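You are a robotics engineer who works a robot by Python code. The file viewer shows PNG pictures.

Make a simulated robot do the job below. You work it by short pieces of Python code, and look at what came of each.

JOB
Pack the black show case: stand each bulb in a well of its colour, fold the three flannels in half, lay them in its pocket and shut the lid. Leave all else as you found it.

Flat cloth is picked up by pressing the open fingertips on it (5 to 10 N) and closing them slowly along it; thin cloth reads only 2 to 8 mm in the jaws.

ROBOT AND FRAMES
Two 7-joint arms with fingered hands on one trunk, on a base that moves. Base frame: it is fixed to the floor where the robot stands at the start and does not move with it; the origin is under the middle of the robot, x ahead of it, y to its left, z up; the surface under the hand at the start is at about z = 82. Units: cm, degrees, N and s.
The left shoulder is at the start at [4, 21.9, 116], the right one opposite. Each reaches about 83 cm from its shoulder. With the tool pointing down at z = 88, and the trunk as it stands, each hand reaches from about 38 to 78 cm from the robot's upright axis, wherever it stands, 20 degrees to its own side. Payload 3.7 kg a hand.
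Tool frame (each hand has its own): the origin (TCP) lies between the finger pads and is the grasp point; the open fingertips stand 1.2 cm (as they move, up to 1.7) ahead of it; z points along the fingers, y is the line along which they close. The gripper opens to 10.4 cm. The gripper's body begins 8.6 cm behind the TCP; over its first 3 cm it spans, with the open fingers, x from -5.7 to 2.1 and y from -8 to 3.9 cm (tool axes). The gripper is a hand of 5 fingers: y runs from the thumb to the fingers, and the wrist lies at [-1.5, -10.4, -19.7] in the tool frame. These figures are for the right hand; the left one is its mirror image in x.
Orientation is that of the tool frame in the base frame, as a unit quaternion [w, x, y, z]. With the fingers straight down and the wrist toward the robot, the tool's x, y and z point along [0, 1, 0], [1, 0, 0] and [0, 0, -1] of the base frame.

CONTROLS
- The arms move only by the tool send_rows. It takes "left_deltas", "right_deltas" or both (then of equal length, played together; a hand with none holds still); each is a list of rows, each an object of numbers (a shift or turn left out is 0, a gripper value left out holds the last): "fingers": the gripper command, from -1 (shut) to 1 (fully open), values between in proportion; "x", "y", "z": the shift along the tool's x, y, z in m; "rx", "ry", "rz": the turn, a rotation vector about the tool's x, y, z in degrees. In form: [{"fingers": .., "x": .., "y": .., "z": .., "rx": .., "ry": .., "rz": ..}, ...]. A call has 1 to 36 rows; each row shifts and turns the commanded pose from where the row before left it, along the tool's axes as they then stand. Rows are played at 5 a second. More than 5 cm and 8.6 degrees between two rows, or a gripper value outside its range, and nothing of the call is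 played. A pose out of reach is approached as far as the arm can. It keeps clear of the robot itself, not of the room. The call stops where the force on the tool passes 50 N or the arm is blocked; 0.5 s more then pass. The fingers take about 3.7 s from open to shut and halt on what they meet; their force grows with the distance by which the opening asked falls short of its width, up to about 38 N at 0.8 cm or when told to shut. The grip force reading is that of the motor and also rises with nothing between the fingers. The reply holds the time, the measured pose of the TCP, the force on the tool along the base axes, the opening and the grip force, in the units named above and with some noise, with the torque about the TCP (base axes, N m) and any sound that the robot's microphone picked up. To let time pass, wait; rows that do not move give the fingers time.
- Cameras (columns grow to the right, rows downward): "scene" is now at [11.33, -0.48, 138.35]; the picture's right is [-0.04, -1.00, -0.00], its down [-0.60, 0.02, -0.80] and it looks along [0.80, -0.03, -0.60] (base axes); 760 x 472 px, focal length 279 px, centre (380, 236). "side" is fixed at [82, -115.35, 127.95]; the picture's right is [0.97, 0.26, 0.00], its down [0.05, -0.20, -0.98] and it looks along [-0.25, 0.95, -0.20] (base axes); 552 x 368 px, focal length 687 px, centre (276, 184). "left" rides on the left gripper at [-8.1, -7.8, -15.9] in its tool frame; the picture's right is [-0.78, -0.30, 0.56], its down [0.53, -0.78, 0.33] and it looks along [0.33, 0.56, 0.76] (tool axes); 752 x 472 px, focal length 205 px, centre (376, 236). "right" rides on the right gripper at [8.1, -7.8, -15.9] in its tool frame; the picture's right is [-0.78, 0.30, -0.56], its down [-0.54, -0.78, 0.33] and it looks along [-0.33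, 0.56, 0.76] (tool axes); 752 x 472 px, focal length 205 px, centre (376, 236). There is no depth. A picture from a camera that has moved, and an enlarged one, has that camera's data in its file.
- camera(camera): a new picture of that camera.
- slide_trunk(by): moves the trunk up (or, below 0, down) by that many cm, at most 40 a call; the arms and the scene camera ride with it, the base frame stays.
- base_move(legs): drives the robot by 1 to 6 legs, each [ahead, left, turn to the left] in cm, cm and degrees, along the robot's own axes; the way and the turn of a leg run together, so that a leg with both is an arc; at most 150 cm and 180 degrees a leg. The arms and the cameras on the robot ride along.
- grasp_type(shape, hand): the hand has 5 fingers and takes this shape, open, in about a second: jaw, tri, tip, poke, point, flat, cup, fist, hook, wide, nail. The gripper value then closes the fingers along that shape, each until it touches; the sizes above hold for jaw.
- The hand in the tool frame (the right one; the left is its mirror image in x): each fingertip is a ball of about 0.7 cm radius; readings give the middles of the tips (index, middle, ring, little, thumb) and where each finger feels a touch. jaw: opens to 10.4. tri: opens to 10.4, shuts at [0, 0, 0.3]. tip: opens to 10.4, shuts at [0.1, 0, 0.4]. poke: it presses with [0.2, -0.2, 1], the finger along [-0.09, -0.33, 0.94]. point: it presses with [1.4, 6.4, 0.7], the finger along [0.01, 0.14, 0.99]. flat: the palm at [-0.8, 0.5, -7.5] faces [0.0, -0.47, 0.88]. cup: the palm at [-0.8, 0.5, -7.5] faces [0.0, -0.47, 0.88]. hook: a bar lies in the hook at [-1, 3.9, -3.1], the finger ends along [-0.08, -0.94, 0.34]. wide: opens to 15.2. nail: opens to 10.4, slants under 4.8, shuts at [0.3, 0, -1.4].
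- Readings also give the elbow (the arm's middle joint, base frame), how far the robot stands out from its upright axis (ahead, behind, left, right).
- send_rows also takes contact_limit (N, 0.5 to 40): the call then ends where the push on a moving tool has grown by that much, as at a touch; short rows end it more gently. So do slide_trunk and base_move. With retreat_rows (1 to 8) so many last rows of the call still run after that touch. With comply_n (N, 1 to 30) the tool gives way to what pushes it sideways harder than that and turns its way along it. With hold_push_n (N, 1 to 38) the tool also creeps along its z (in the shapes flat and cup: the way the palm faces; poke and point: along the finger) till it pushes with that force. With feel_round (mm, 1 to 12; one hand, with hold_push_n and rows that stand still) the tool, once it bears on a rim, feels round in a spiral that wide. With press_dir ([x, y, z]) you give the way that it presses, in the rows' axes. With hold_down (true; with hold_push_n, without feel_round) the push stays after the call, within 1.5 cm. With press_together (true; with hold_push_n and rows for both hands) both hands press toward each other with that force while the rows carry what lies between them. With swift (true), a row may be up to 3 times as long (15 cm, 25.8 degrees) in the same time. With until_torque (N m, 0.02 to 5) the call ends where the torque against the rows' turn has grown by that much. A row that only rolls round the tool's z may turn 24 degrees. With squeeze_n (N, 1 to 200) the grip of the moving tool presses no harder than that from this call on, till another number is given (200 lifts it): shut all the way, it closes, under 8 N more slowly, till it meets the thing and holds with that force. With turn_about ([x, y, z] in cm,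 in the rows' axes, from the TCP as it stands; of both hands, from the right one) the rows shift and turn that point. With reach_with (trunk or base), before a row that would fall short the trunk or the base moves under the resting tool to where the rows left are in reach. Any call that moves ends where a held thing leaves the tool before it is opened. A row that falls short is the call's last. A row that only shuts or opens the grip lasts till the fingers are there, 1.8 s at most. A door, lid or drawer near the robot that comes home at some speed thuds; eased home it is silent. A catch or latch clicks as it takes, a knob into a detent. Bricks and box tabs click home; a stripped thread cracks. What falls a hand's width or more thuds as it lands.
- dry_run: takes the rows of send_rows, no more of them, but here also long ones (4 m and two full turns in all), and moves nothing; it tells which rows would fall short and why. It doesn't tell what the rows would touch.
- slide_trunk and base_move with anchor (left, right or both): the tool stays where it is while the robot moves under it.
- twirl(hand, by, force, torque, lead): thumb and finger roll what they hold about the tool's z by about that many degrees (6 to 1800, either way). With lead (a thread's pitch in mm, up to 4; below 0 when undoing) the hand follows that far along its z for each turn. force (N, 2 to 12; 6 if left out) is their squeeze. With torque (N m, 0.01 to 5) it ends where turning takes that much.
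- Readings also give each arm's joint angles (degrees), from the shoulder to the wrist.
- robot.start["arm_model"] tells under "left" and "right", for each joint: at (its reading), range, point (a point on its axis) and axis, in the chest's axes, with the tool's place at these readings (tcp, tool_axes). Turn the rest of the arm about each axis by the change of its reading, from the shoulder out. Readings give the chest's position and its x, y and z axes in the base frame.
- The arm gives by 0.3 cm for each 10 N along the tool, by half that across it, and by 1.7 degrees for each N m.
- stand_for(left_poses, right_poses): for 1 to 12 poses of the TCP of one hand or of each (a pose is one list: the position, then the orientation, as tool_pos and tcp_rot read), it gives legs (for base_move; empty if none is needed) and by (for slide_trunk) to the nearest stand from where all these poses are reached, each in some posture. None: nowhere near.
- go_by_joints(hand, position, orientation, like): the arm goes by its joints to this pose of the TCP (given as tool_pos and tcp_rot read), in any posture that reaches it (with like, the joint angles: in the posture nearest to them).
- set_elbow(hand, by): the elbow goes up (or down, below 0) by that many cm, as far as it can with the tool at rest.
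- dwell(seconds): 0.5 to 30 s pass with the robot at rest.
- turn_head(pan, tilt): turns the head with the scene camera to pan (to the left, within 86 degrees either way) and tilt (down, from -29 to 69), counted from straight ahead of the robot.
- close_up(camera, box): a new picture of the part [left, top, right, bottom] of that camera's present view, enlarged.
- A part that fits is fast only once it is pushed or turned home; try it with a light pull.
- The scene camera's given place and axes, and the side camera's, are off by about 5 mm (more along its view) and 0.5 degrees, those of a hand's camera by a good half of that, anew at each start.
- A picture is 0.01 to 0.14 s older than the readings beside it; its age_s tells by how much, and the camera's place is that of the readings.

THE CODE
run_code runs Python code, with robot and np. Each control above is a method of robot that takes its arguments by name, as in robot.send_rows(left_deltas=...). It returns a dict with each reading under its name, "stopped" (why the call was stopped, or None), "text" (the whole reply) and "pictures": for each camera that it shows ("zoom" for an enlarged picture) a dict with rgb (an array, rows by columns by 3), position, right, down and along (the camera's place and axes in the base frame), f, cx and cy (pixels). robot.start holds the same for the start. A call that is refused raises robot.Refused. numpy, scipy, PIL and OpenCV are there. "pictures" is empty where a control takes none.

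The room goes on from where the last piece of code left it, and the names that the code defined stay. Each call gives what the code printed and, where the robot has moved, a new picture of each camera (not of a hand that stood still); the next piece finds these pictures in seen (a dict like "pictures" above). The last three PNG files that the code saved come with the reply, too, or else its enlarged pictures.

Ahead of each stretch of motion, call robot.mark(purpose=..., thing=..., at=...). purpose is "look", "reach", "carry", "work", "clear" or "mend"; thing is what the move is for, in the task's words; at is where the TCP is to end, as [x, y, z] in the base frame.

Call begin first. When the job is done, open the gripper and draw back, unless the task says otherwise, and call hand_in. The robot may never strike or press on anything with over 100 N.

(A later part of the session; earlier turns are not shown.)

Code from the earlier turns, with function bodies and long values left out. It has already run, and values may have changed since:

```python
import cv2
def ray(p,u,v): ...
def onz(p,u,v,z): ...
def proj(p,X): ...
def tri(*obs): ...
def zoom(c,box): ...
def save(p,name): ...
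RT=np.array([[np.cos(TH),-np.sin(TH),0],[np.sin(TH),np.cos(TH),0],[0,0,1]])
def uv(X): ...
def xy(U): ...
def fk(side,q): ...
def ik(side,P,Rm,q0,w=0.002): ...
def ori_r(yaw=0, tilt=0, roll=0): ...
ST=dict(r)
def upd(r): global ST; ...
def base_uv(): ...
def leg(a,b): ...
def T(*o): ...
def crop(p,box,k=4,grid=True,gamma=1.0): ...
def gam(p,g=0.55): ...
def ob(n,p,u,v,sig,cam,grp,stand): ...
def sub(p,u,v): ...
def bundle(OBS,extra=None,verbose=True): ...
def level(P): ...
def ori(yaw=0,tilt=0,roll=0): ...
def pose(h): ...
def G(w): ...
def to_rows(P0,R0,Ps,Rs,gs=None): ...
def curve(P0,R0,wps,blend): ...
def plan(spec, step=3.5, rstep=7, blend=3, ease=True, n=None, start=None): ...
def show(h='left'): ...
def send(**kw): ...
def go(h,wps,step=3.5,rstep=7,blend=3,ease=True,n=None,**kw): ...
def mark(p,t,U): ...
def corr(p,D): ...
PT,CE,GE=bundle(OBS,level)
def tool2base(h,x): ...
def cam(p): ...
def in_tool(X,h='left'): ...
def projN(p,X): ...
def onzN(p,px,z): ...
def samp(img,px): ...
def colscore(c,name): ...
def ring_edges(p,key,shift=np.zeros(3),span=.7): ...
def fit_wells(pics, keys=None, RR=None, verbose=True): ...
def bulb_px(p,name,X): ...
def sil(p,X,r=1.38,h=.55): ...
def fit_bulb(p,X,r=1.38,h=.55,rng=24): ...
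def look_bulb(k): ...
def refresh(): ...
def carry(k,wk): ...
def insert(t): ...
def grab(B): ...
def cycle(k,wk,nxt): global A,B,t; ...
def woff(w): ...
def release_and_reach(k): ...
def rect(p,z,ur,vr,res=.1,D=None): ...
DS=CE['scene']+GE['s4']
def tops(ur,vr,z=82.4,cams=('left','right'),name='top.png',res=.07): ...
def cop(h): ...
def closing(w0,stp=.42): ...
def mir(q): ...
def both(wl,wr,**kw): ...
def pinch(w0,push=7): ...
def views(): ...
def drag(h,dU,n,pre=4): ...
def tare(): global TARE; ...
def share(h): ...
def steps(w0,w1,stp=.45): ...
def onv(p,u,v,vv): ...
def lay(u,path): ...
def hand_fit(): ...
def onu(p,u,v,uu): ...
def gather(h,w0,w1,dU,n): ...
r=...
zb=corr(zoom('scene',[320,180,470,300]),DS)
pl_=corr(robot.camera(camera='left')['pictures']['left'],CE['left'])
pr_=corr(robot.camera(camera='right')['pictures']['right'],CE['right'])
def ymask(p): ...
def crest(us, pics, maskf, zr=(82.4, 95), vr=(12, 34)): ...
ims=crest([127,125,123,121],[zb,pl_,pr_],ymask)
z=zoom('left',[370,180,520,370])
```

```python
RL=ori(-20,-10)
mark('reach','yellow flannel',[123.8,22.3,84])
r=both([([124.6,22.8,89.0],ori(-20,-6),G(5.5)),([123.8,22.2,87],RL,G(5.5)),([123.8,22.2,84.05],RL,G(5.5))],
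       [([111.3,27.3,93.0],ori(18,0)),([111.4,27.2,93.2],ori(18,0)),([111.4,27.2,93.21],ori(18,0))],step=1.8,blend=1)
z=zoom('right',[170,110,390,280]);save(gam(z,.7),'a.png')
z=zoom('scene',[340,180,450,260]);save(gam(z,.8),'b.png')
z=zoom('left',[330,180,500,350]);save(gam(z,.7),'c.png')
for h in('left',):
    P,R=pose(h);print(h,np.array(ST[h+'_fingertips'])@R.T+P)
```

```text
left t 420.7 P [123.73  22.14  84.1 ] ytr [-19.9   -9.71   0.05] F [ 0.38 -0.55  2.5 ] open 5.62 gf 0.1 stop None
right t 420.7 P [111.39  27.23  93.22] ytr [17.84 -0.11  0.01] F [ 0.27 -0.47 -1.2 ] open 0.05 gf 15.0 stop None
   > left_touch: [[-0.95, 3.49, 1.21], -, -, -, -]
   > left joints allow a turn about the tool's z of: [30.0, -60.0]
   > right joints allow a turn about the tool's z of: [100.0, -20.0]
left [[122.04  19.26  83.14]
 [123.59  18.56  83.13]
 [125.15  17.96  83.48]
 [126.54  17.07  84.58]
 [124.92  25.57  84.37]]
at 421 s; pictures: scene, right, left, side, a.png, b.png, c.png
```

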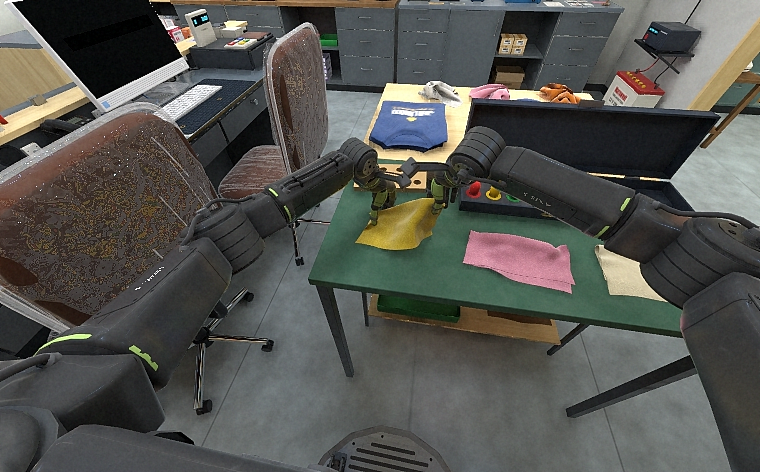

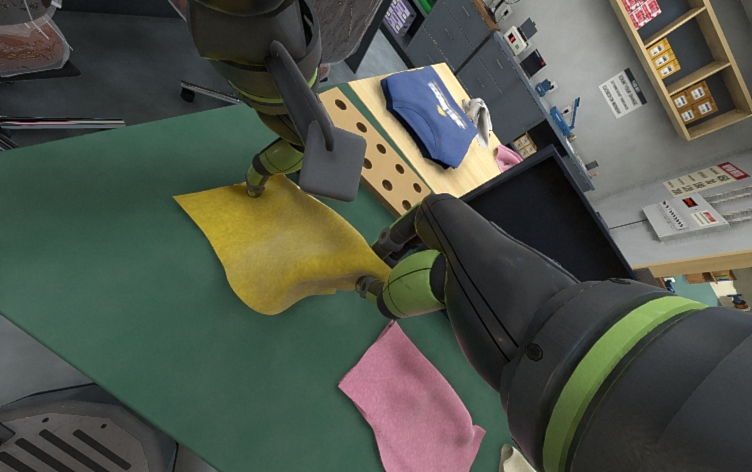

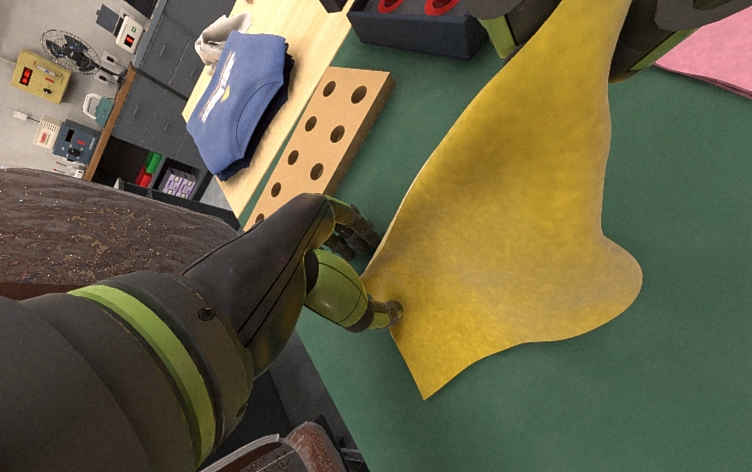

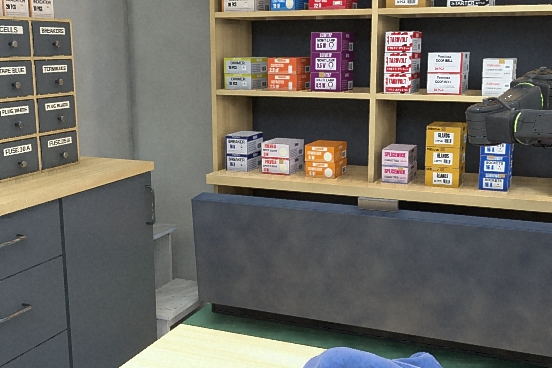

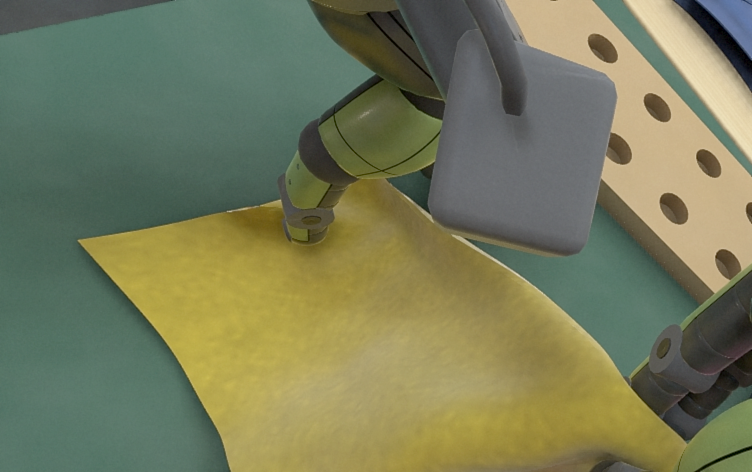

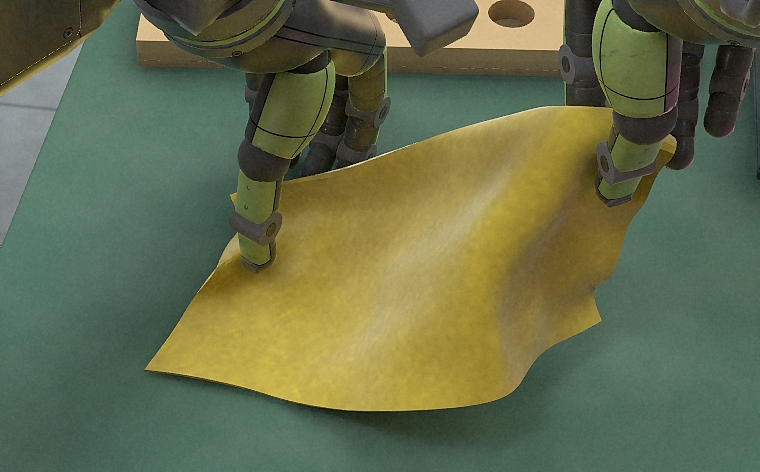

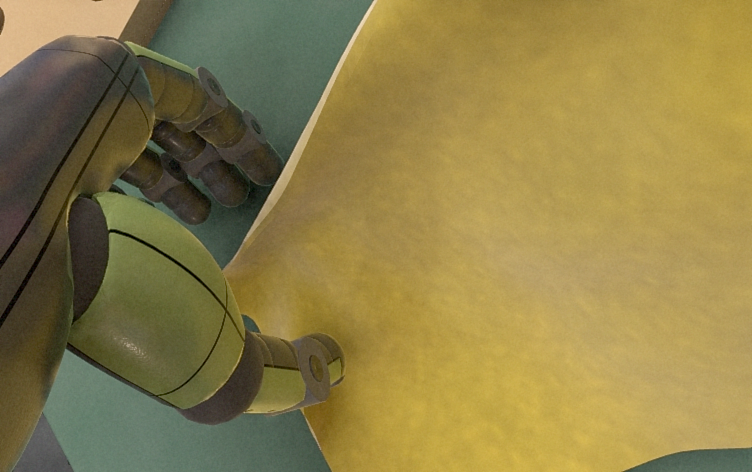

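```python
mark('work','yellow flannel',[123.4,22.2,84])
r=send(left_deltas=gather('left',5.5,1.9,[-.4,0,.05],9)+[{}])
z=zoom('right',[170,110,390,280]);save(gam(z,.7),'a.png')
z=zoom('scene',[355,190,415,240]);save(gam(z,.8),'b.png')
z=zoom('left',[340,210,470,330]);save(gam(z,.7),'c.png')
for h in('left',):
    P,R=pose(h);print(h,np.array(ST[h+'_fingertips'])@R.T+P)
```

```text
left t 425.5 P [123.45  22.24  84.05] ytr [-20.04  -9.58  -0.04] F [ 0.31 -0.06  0.8 ] open 1.97 gf 0.1 stop None
   > left joints allow a turn about the tool's z of: [40.0, -60.0]
left [[122.35  20.93  83.38]
 [123.9   20.32  83.4 ]
 [125.42  19.74  83.8 ]
 [126.77  18.82  84.92]
 [124.02  23.79  83.97]]
at 425 s; pictures: scene, left, side, a.png, b.png, c.png
```

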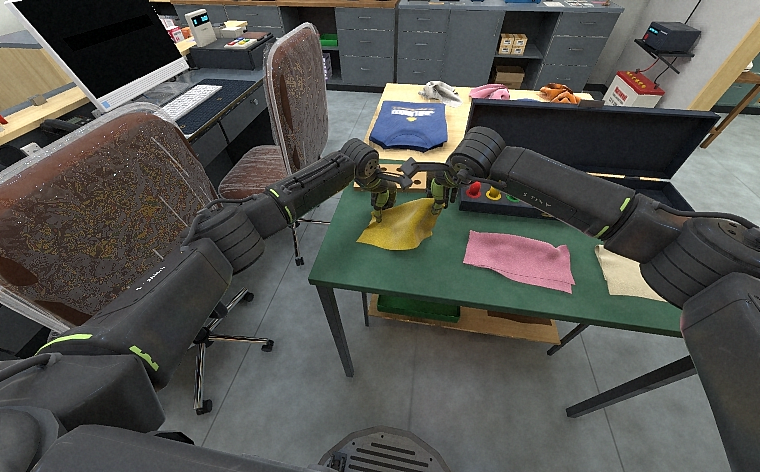

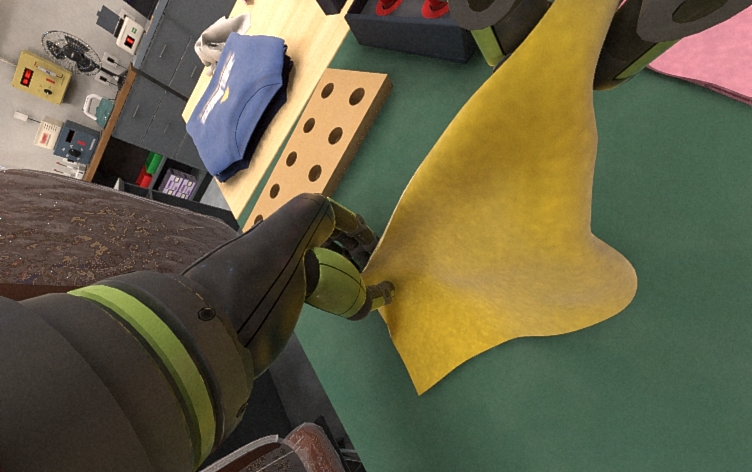

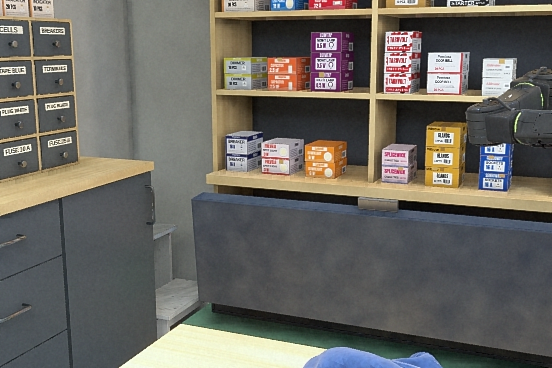

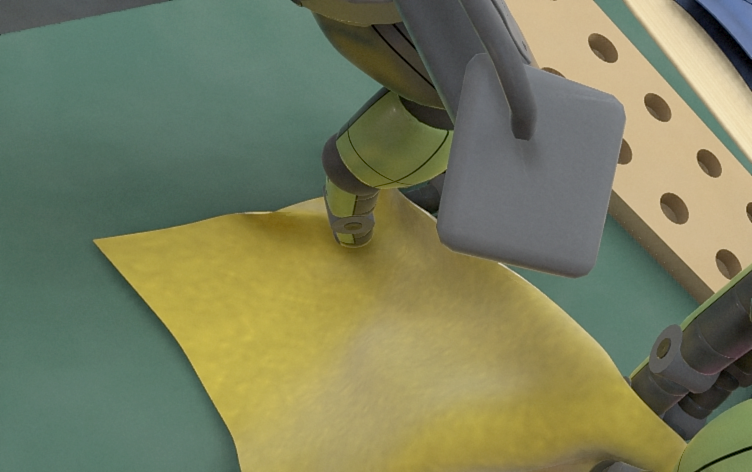

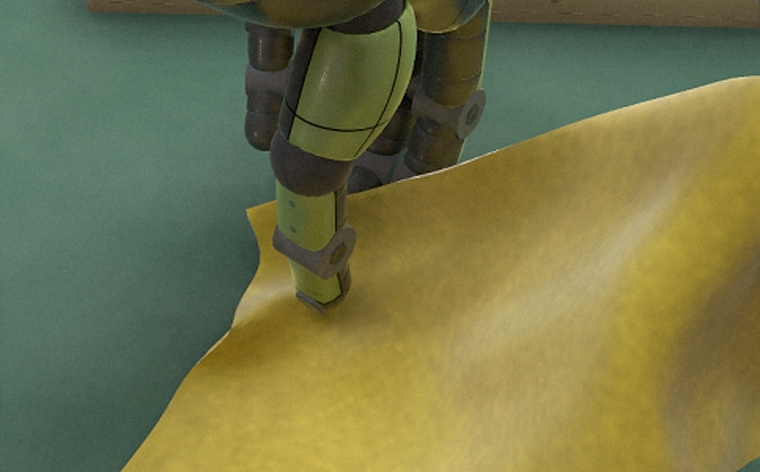

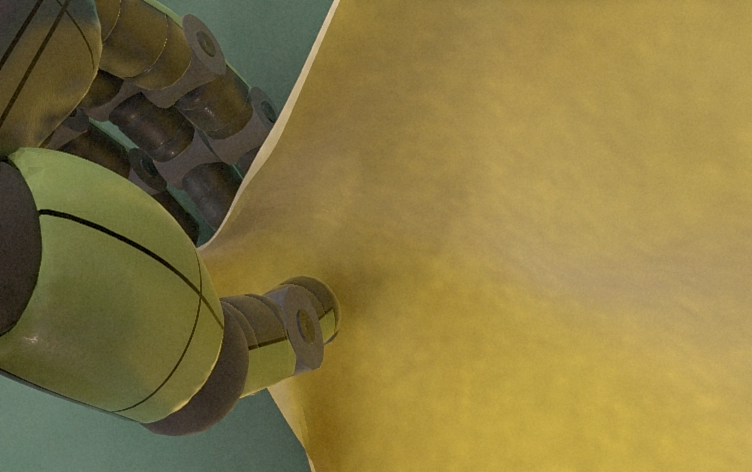

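```python
r=send(left_deltas=[dict(fingers=-1,z=2e-5)]+[{}]*5,squeeze_n=15)
z=zoom('scene',[355,190,415,240]);save(gam(z,.8),'b.png')
z=zoom('left',[340,210,470,330]);save(gam(z,.7),'c.png')
for h in('left',):
    P,R=pose(h);print(h,np.array(ST[h+'_fingertips'])@R.T+P)
```

```text
left t 428.0 P [123.41  22.26  84.1 ] ytr [-19.9   -9.57  -0.03] F [-0.45 -0.37  2.8 ] open 0.0 gf 15.1 stop None
   > left_mean force: [0.02, -0.2, 1.5]
   > right_mean force: [0.28, -0.45, -1.32]
   > left joints allow a turn about the tool's z of: [40.0, -60.0]
left [[123.11  21.89  83.62]
 [124.41  21.72  83.55]
 [126.03  21.46  83.96]
 [127.3   20.42  85.22]
 [123.89  23.14  83.87]]
at 428 s; pictures: scene, left, side, b.png, c.png
```

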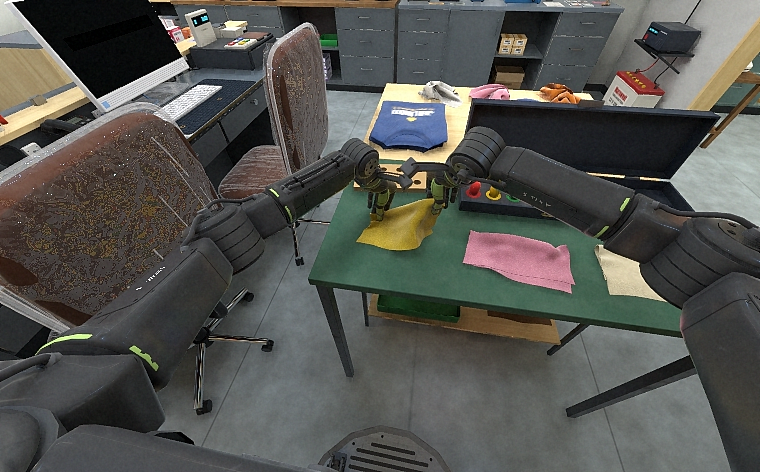

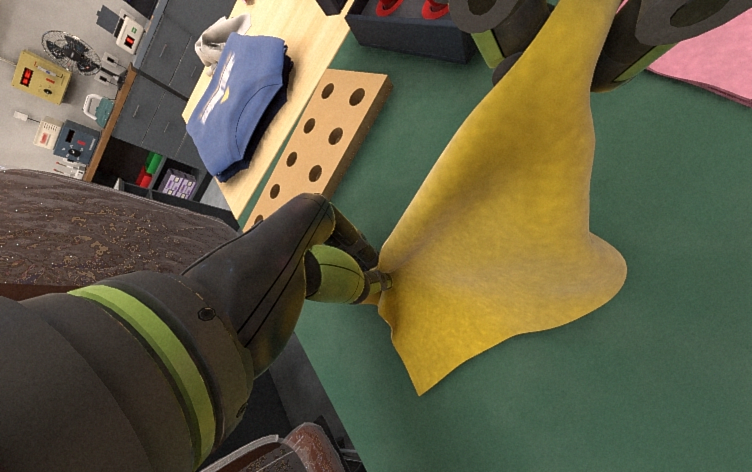

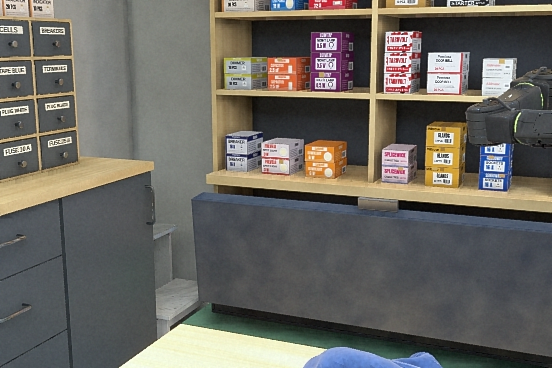

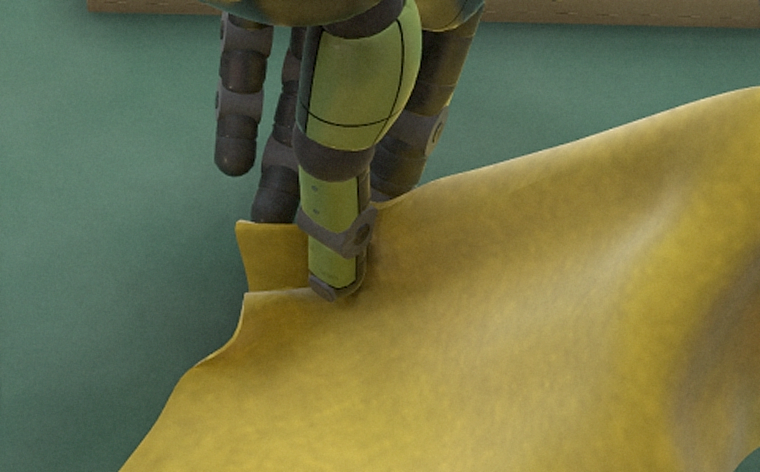

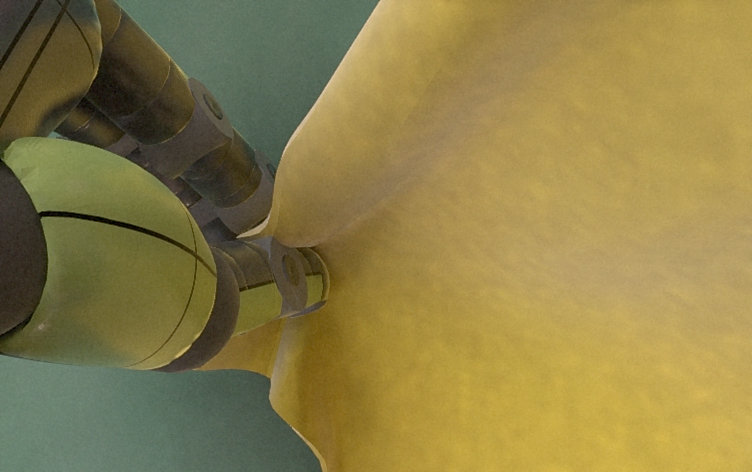

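```python
mark('carry','yellow flannel',[127.5,34,99])
RL=ori(-20,0);RR=ori(18,0)
r=both([([125.5,23.5,87],ori(-20,-6)),([127,25.8,92],RL),([127.4,29,97],RL),([127.4,35,99.5],RL)],
       [([111.2,27.4,94.3],RR),([111,27.8,96],RR),([110.9,29.5,98],RR),([110.9,35,99.5],RR)],step=2,blend=2)
views()
z=zoom('scene',[320,170,470,290]);save(gam(z,.8),'b.png')
```

```text
left t 431.8 P [127.41  34.96  99.52] ytr [-20.04  -0.28   0.17] F [ 0.41 -0.75  0.8 ] open 0.0 gf 15.1 stop None
right t 431.8 P [110.87  34.99  99.47] ytr [18.3  -0.12 -0.1 ] F [ 0.28 -0.57 -1.  ] open 0.05 gf 14.2 stop None
   > left joints allow a turn about the tool's z of: [180.0, -160.0]
   > right joints allow a turn about the tool's z of: [140.0, -30.0]
at 432 s; pictures: scene, right, left, side, a.png, b.png
```

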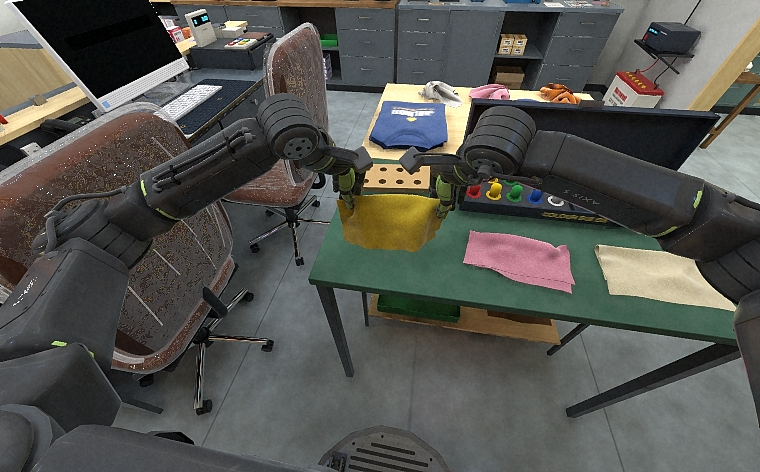

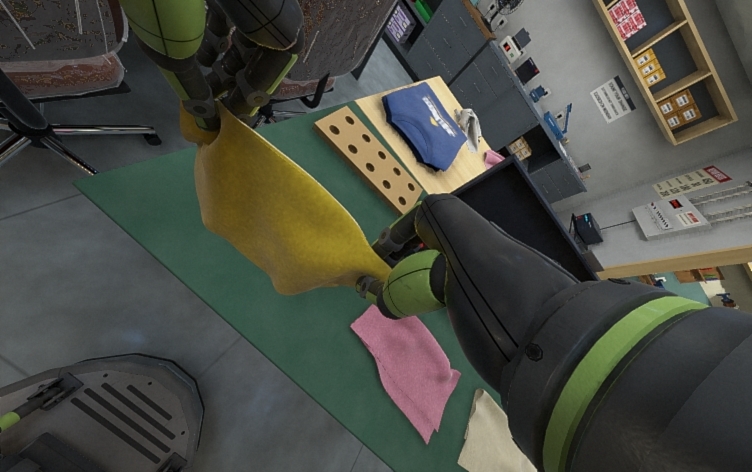

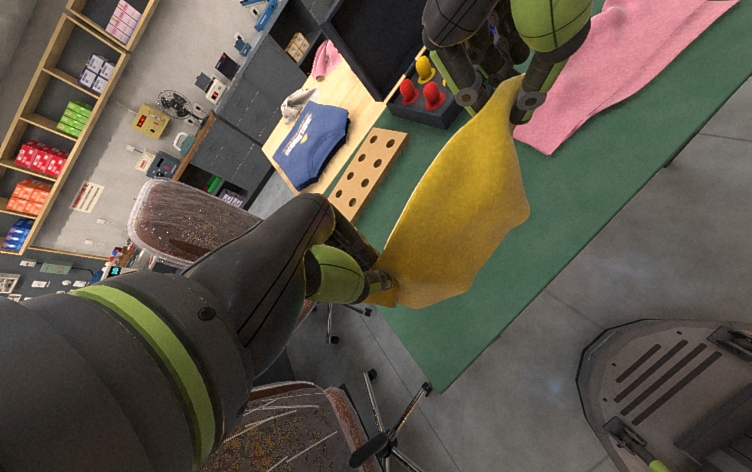

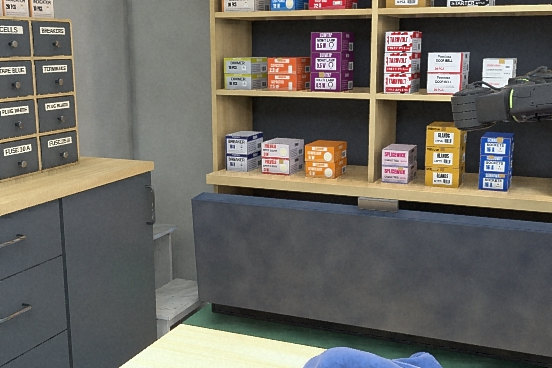

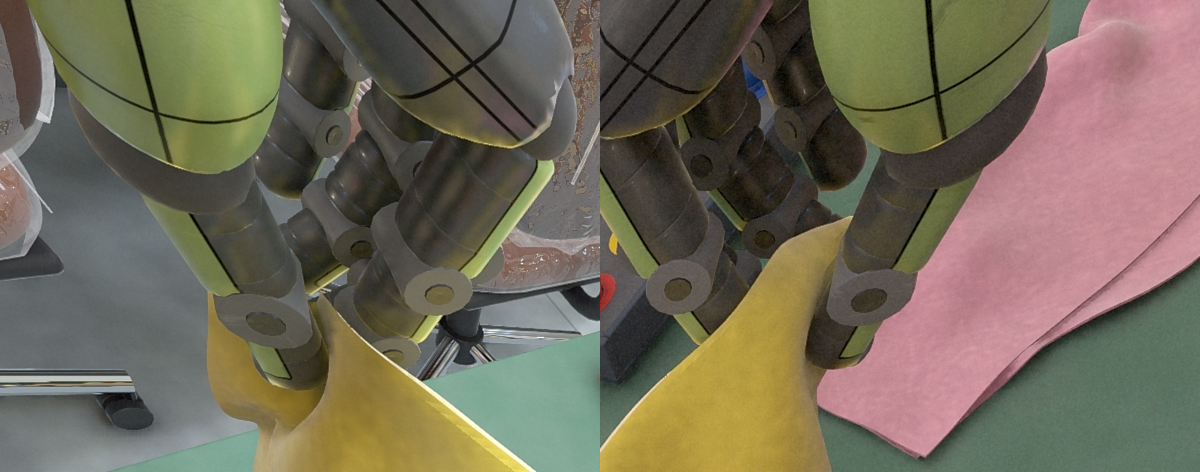

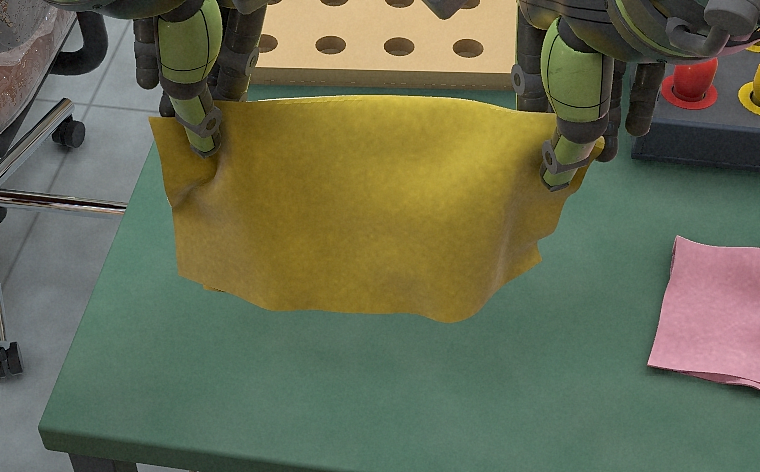

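```python
mark('carry','yellow flannel',[66.8,20,99.5])
b=base_uv();print(b)
r=upd(robot.base_move(legs=[leg(b,[58.2,72.6,-90])]))
print(r['stopped'],base_uv());show('left');show('right')
print([l for l in r['text'].split('\n') if 'stands out' in l or 'elbow' in l or 'joint angles' in l or 'trunk' in l])
```

```text
[113.28  87.4  -90.3 ]
None [ 57.46  72.35 -90.1 ]
left t 435.6 P [71.84 20.22 99.51] ytr [-19.93  -0.42   0.25] F [ 0.43 -0.85  0.8 ] open 0.0 gf 14.5 stop None
right t 435.6 P [55.31 20.2  99.45] ytr [18.53 -0.12 -0.1 ] F [ 0.4  -0.65 -0.9 ] open 0.05 gf 15.0 stop None
['left_joint angles: [70.9, 42.7, -59.3, 108.9, 58.3, -82.1, 38.1]', 'left_elbow: [105.11, 30.2, 109.38]', 'right_joint angles: [85.0, 26.6, -78.4, 102.7, -123.3, 79.5, -123.0]', 'right_elbow: [28.49, 35.38, 114.29]', 'trunk travel left (down, up): [-40.1, 7.0]', 'stands out: [57.0, 34.0, 50.0, 41.0]']
at 436 s; pictures: scene, right, left, side
```

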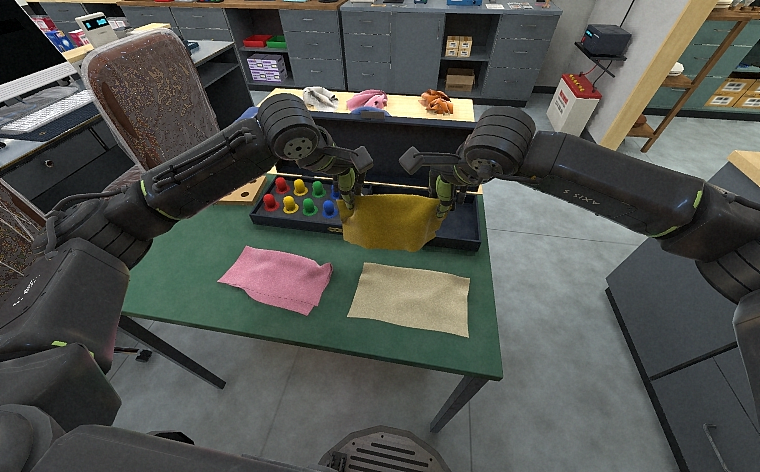

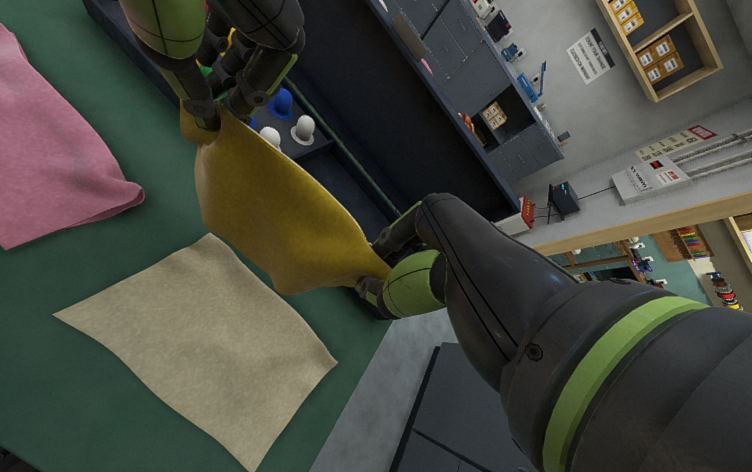

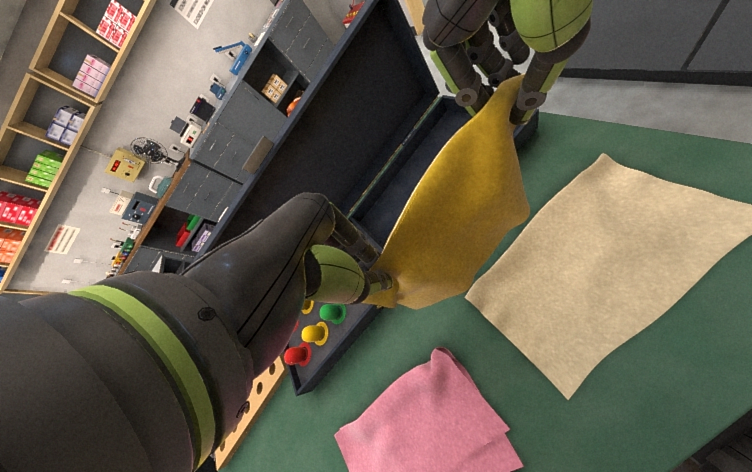

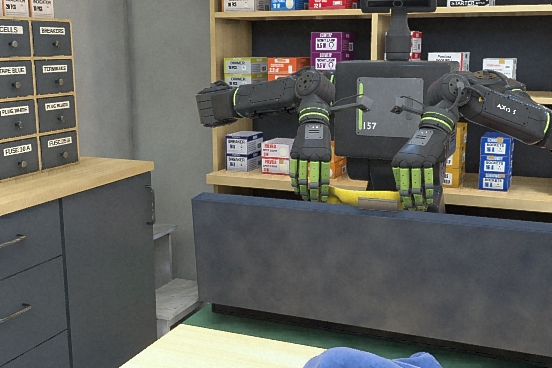

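```python
ims=[]
for c_ in('scene','left','right'):
    p=zoom('scene',[230,130,510,300]) if c_=='scene' else robot.camera(camera=c_)['pictures'][c_]
    p=dict(p);p['rgb']=gam(p,.55)
    ims.append(rect(p,86.2,(38,84),(-8,20),.07,DS if c_=='scene' else CE[c_]))
save(np.vstack([np.hstack(ims[1:]),np.hstack([ims[0],ims[0]*0])]),'top.png')
def laypath(uc,sep,vend,zend,tl=(0,8)):
    out=[]
    for h,s,yw in(('left',1,-19),('right',-1,17.5)):
        u=uc+s*sep/2
        out.append([([u,15.5,98.6],ori(yw,tl[0])),([u,11.5,93.3],ori(yw,tl[1]*.5)),([u,6.6,87.8],ori(yw,tl[1])),([u,vend,zend],ori(yw,tl[1]))])
    return out
wl,wr=laypath(58.6,16.7,3.0,85.2)
pl=plan({'left':wl,'right':wr},step=1.6,blend=2)
print(len(pl['left_deltas']))
print(robot.dry_run(**pl)['text'])
```

```text
18
every row is in reach
left fingertips at the last pose, as now bent (base frame): [[66.3, -7.0, 84.9], [67.6, -7.3, 84.8], [69.2, -7.8, 85.1], [70.6, -8.6, 86.5], [67.1, -5.9, 84.7]]
right fingertips at the last pose, as now bent (base frame): [[51.0, -4.6, 84.8], [49.3, -5.0, 84.9], [47.5, -4.6, 85.1], [46.0, -4.9, 86.4], [50.1, -3.1, 84.7]]
at 436 s; pictures: scene, side, top.png
```

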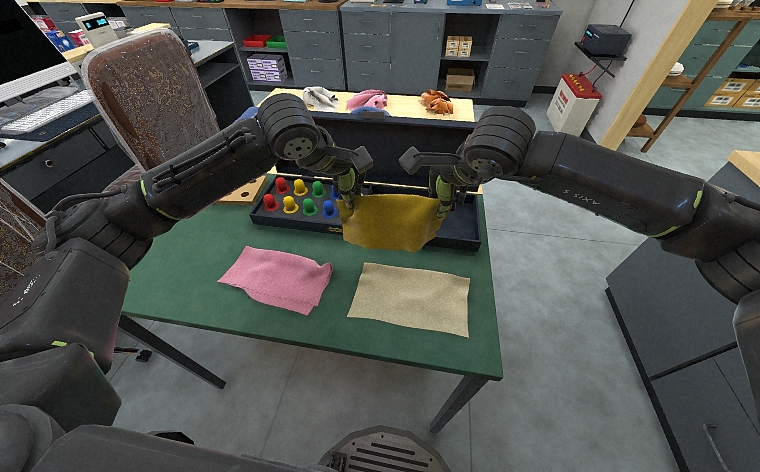

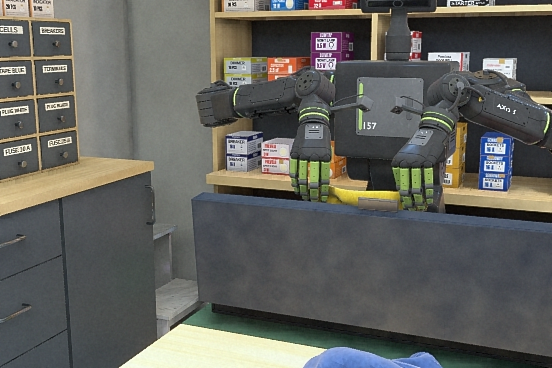

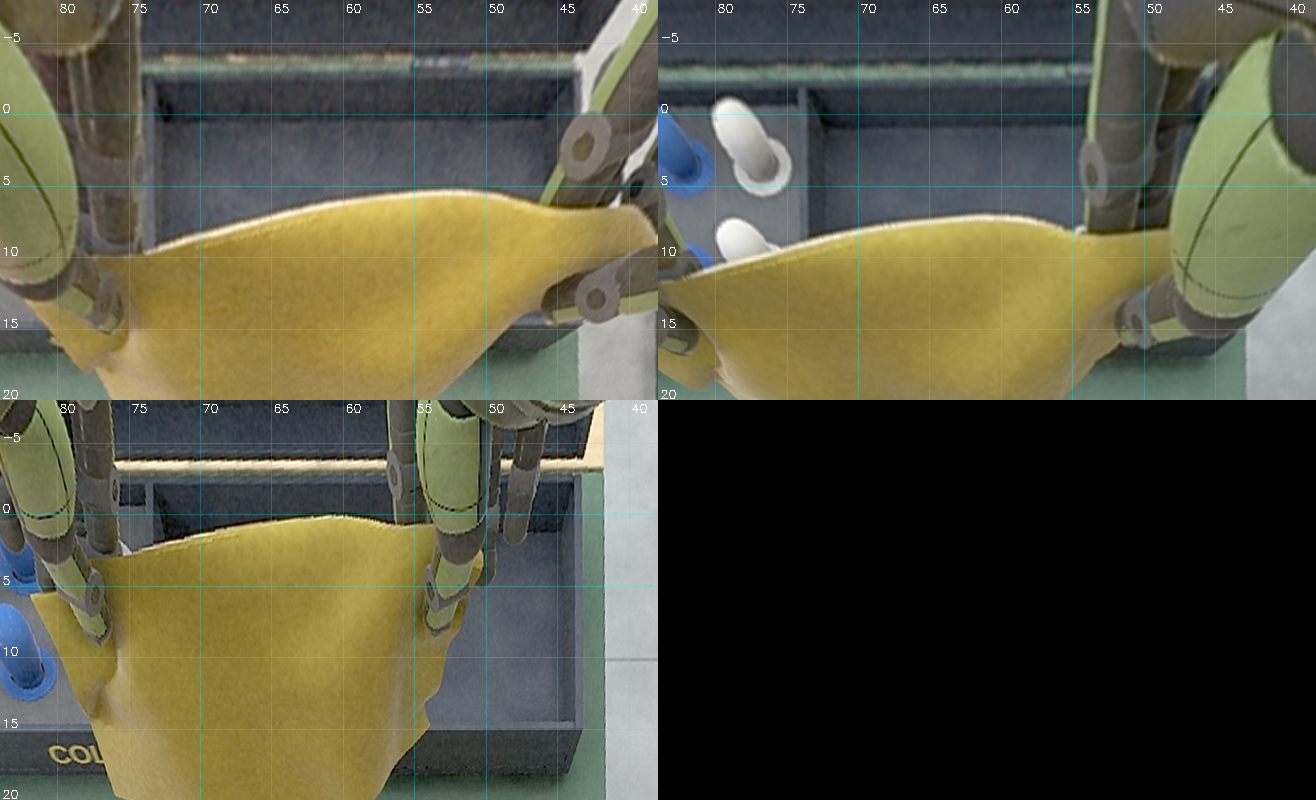

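```python
wl,wr=laypath(58.4,16.7,3.0,85.0)
mark('carry','yellow flannel',wl[-1][0])
r=both(wl,wr,step=1.6,blend=2)
def pocket(z=83.2,name='top.png',cams=('left','right','scene')):
    ims=[]
    for c_ in cams:
        p=zoom('scene',[330,160,500,270]) if c_=='scene' else robot.camera(camera=c_)['pictures'][c_]
        p=dict(p);p['rgb']=gam(p,.65)
        ims.append(rect(p,z,(41,77),(-6,19),.075,DS if c_=='scene' else CE[c_]))
    save(np.hstack(ims),name)
pocket()
z=zoom('scene',[330,160,500,270]);save(gam(z,.7),'b.png')
```

```text
left t 439.7 P [66.67  3.02 85.13] ytr [-18.82   8.01   0.04] F [0.17 0.23 2.8 ] open 0.0 gf 15.3 stop None
right t 439.7 P [50.04  3.03 85.17] ytr [17.62  8.07  0.14] F [0.49 0.07 0.9 ] open 0.05 gf 15.0 stop None
   > left joints allow a turn about the tool's z of: [40.0, -80.0]
   > right joints allow a turn about the tool's z of: [70.0, -10.0]
at 440 s; pictures: scene, right, left, side, top.png, b.png
```

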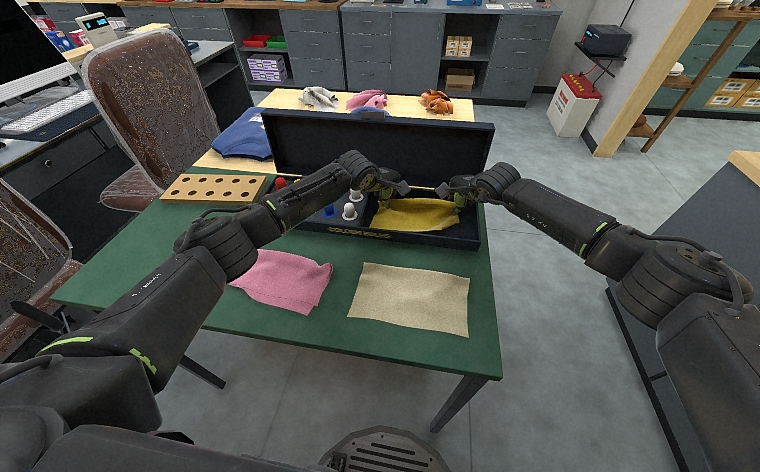

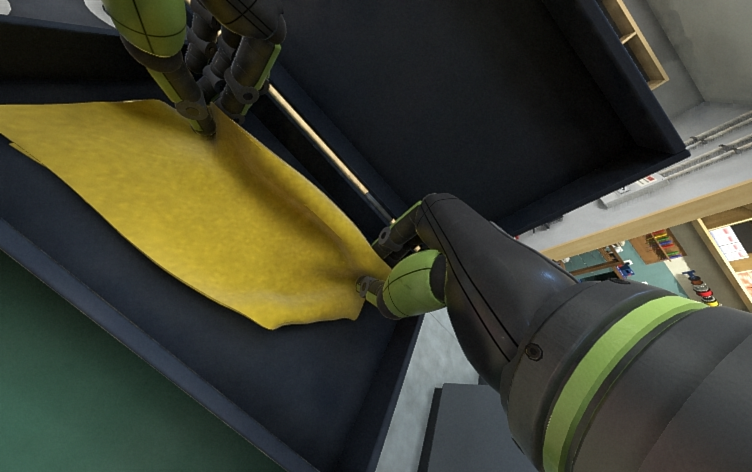

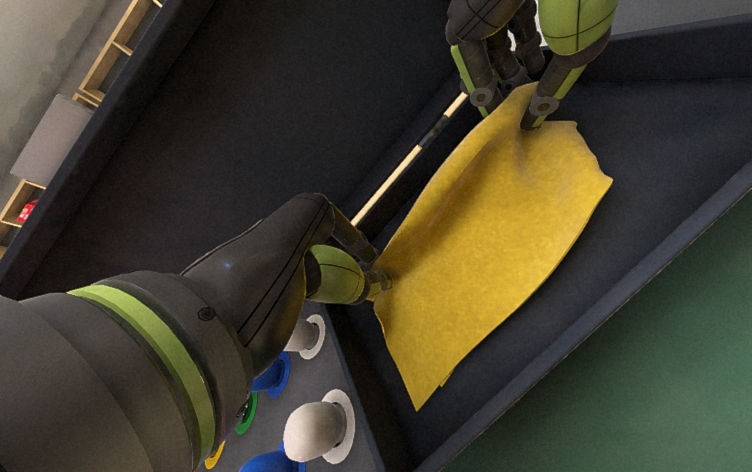

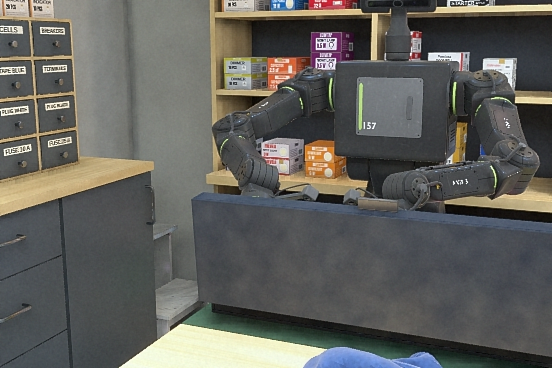

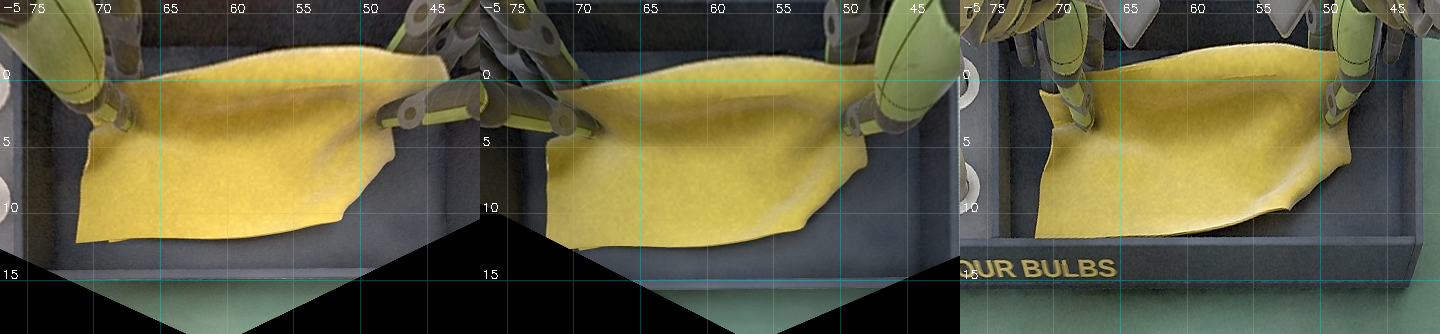

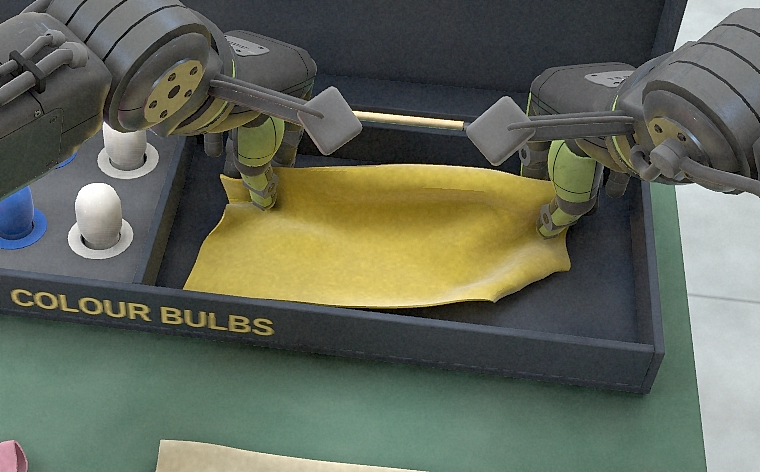

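```python
z=zoom('scene',[425,195,475,240]);save(gam(z,.6),'a.png')
z=zoom('right',[230,250,400,360]);save(gam(z,.55),'b.png')
z=zoom('left',[500,90,650,230]);save(gam(z,.55),'c.png')
```

```text
at 440 s; pictures: a.png, b.png, c.png
```

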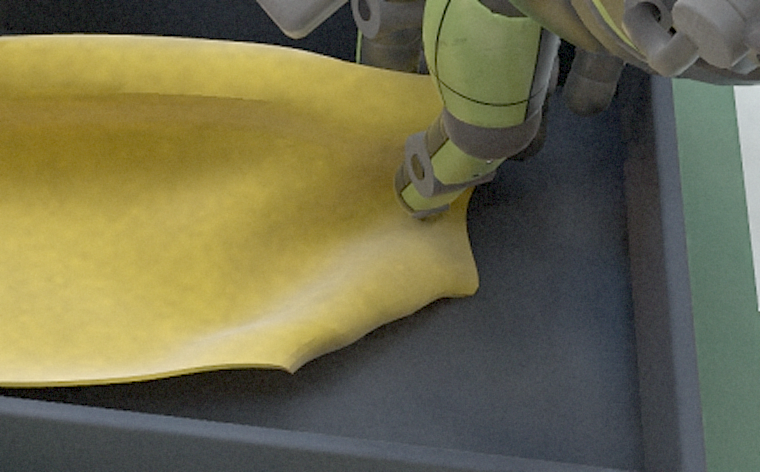

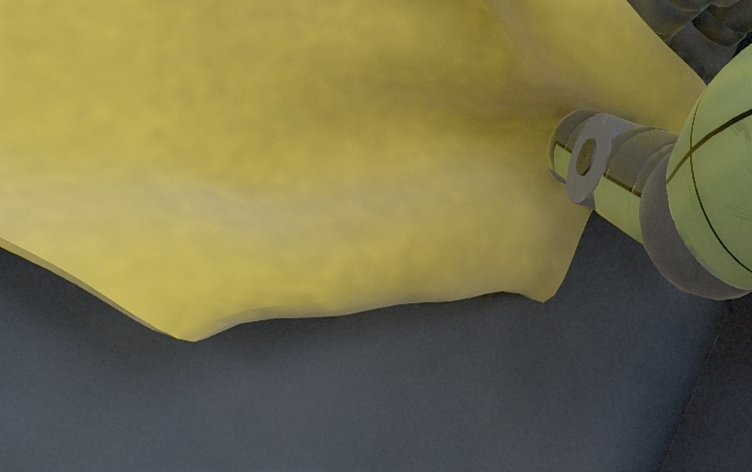

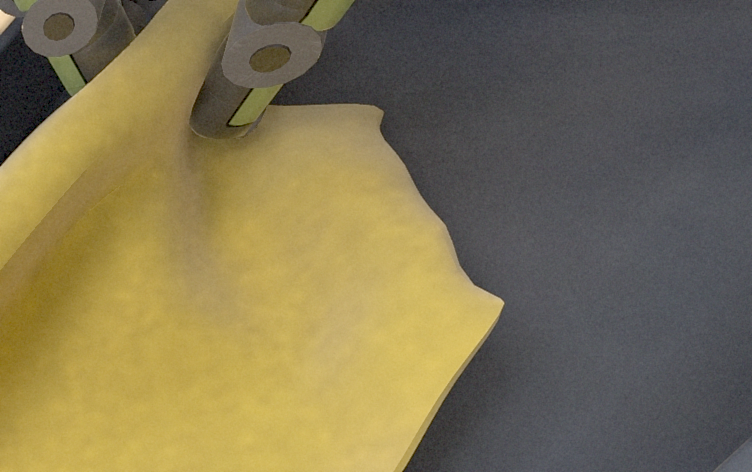

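```python
def sweep(uc,sep,vend,zend,yl=-17,yr=15.5,tl=8,pre=()):
    out=[]
    for h,s,yw in(('left',1,yl),('right',-1,yr)):
        u=uc+s*sep/2
        out.append([([u,v,z],ori(yw,t)) for v,z,t in list(pre)+[(16.5,94,2),(12,90.8,tl*.6),(7,87.8+(zend-85)*.7,tl),(vend,zend,tl)]])
    return out
wl,wr=sweep(58.3,17.2,3.0,85.1,pre=[(4.5,89,6),(9,95,3),(14,99,0),(20,99,0),(20,97,0)])
mark('mend','yellow flannel',wl[-1][0])
pl=plan({'left':wl,'right':wr},step=2.0,blend=2);print(len(pl['left_deltas']))
r=send(**pl)
pocket()
z=zoom('scene',[330,160,500,270]);save(gam(z,.7),'b.png')
```

```text
25
left t 445.1 P [66.9   3.05 85.11] ytr [-17.27   7.9   -0.1 ] F [-0.49 -0.07  2.8 ] open 0.0 gf 14.9 stop None
right t 445.1 P [49.67  3.   85.1 ] ytr [15.33  7.92 -0.15] F [1.34 0.5  1.2 ] open 0.05 gf 14.8 stop None
   > left joints allow a turn about the tool's z of: [40.0, -70.0]
   > right joints allow a turn about the tool's z of: [70.0, -10.0]
at 445 s; pictures: scene, right, side, top.png, b.png
```

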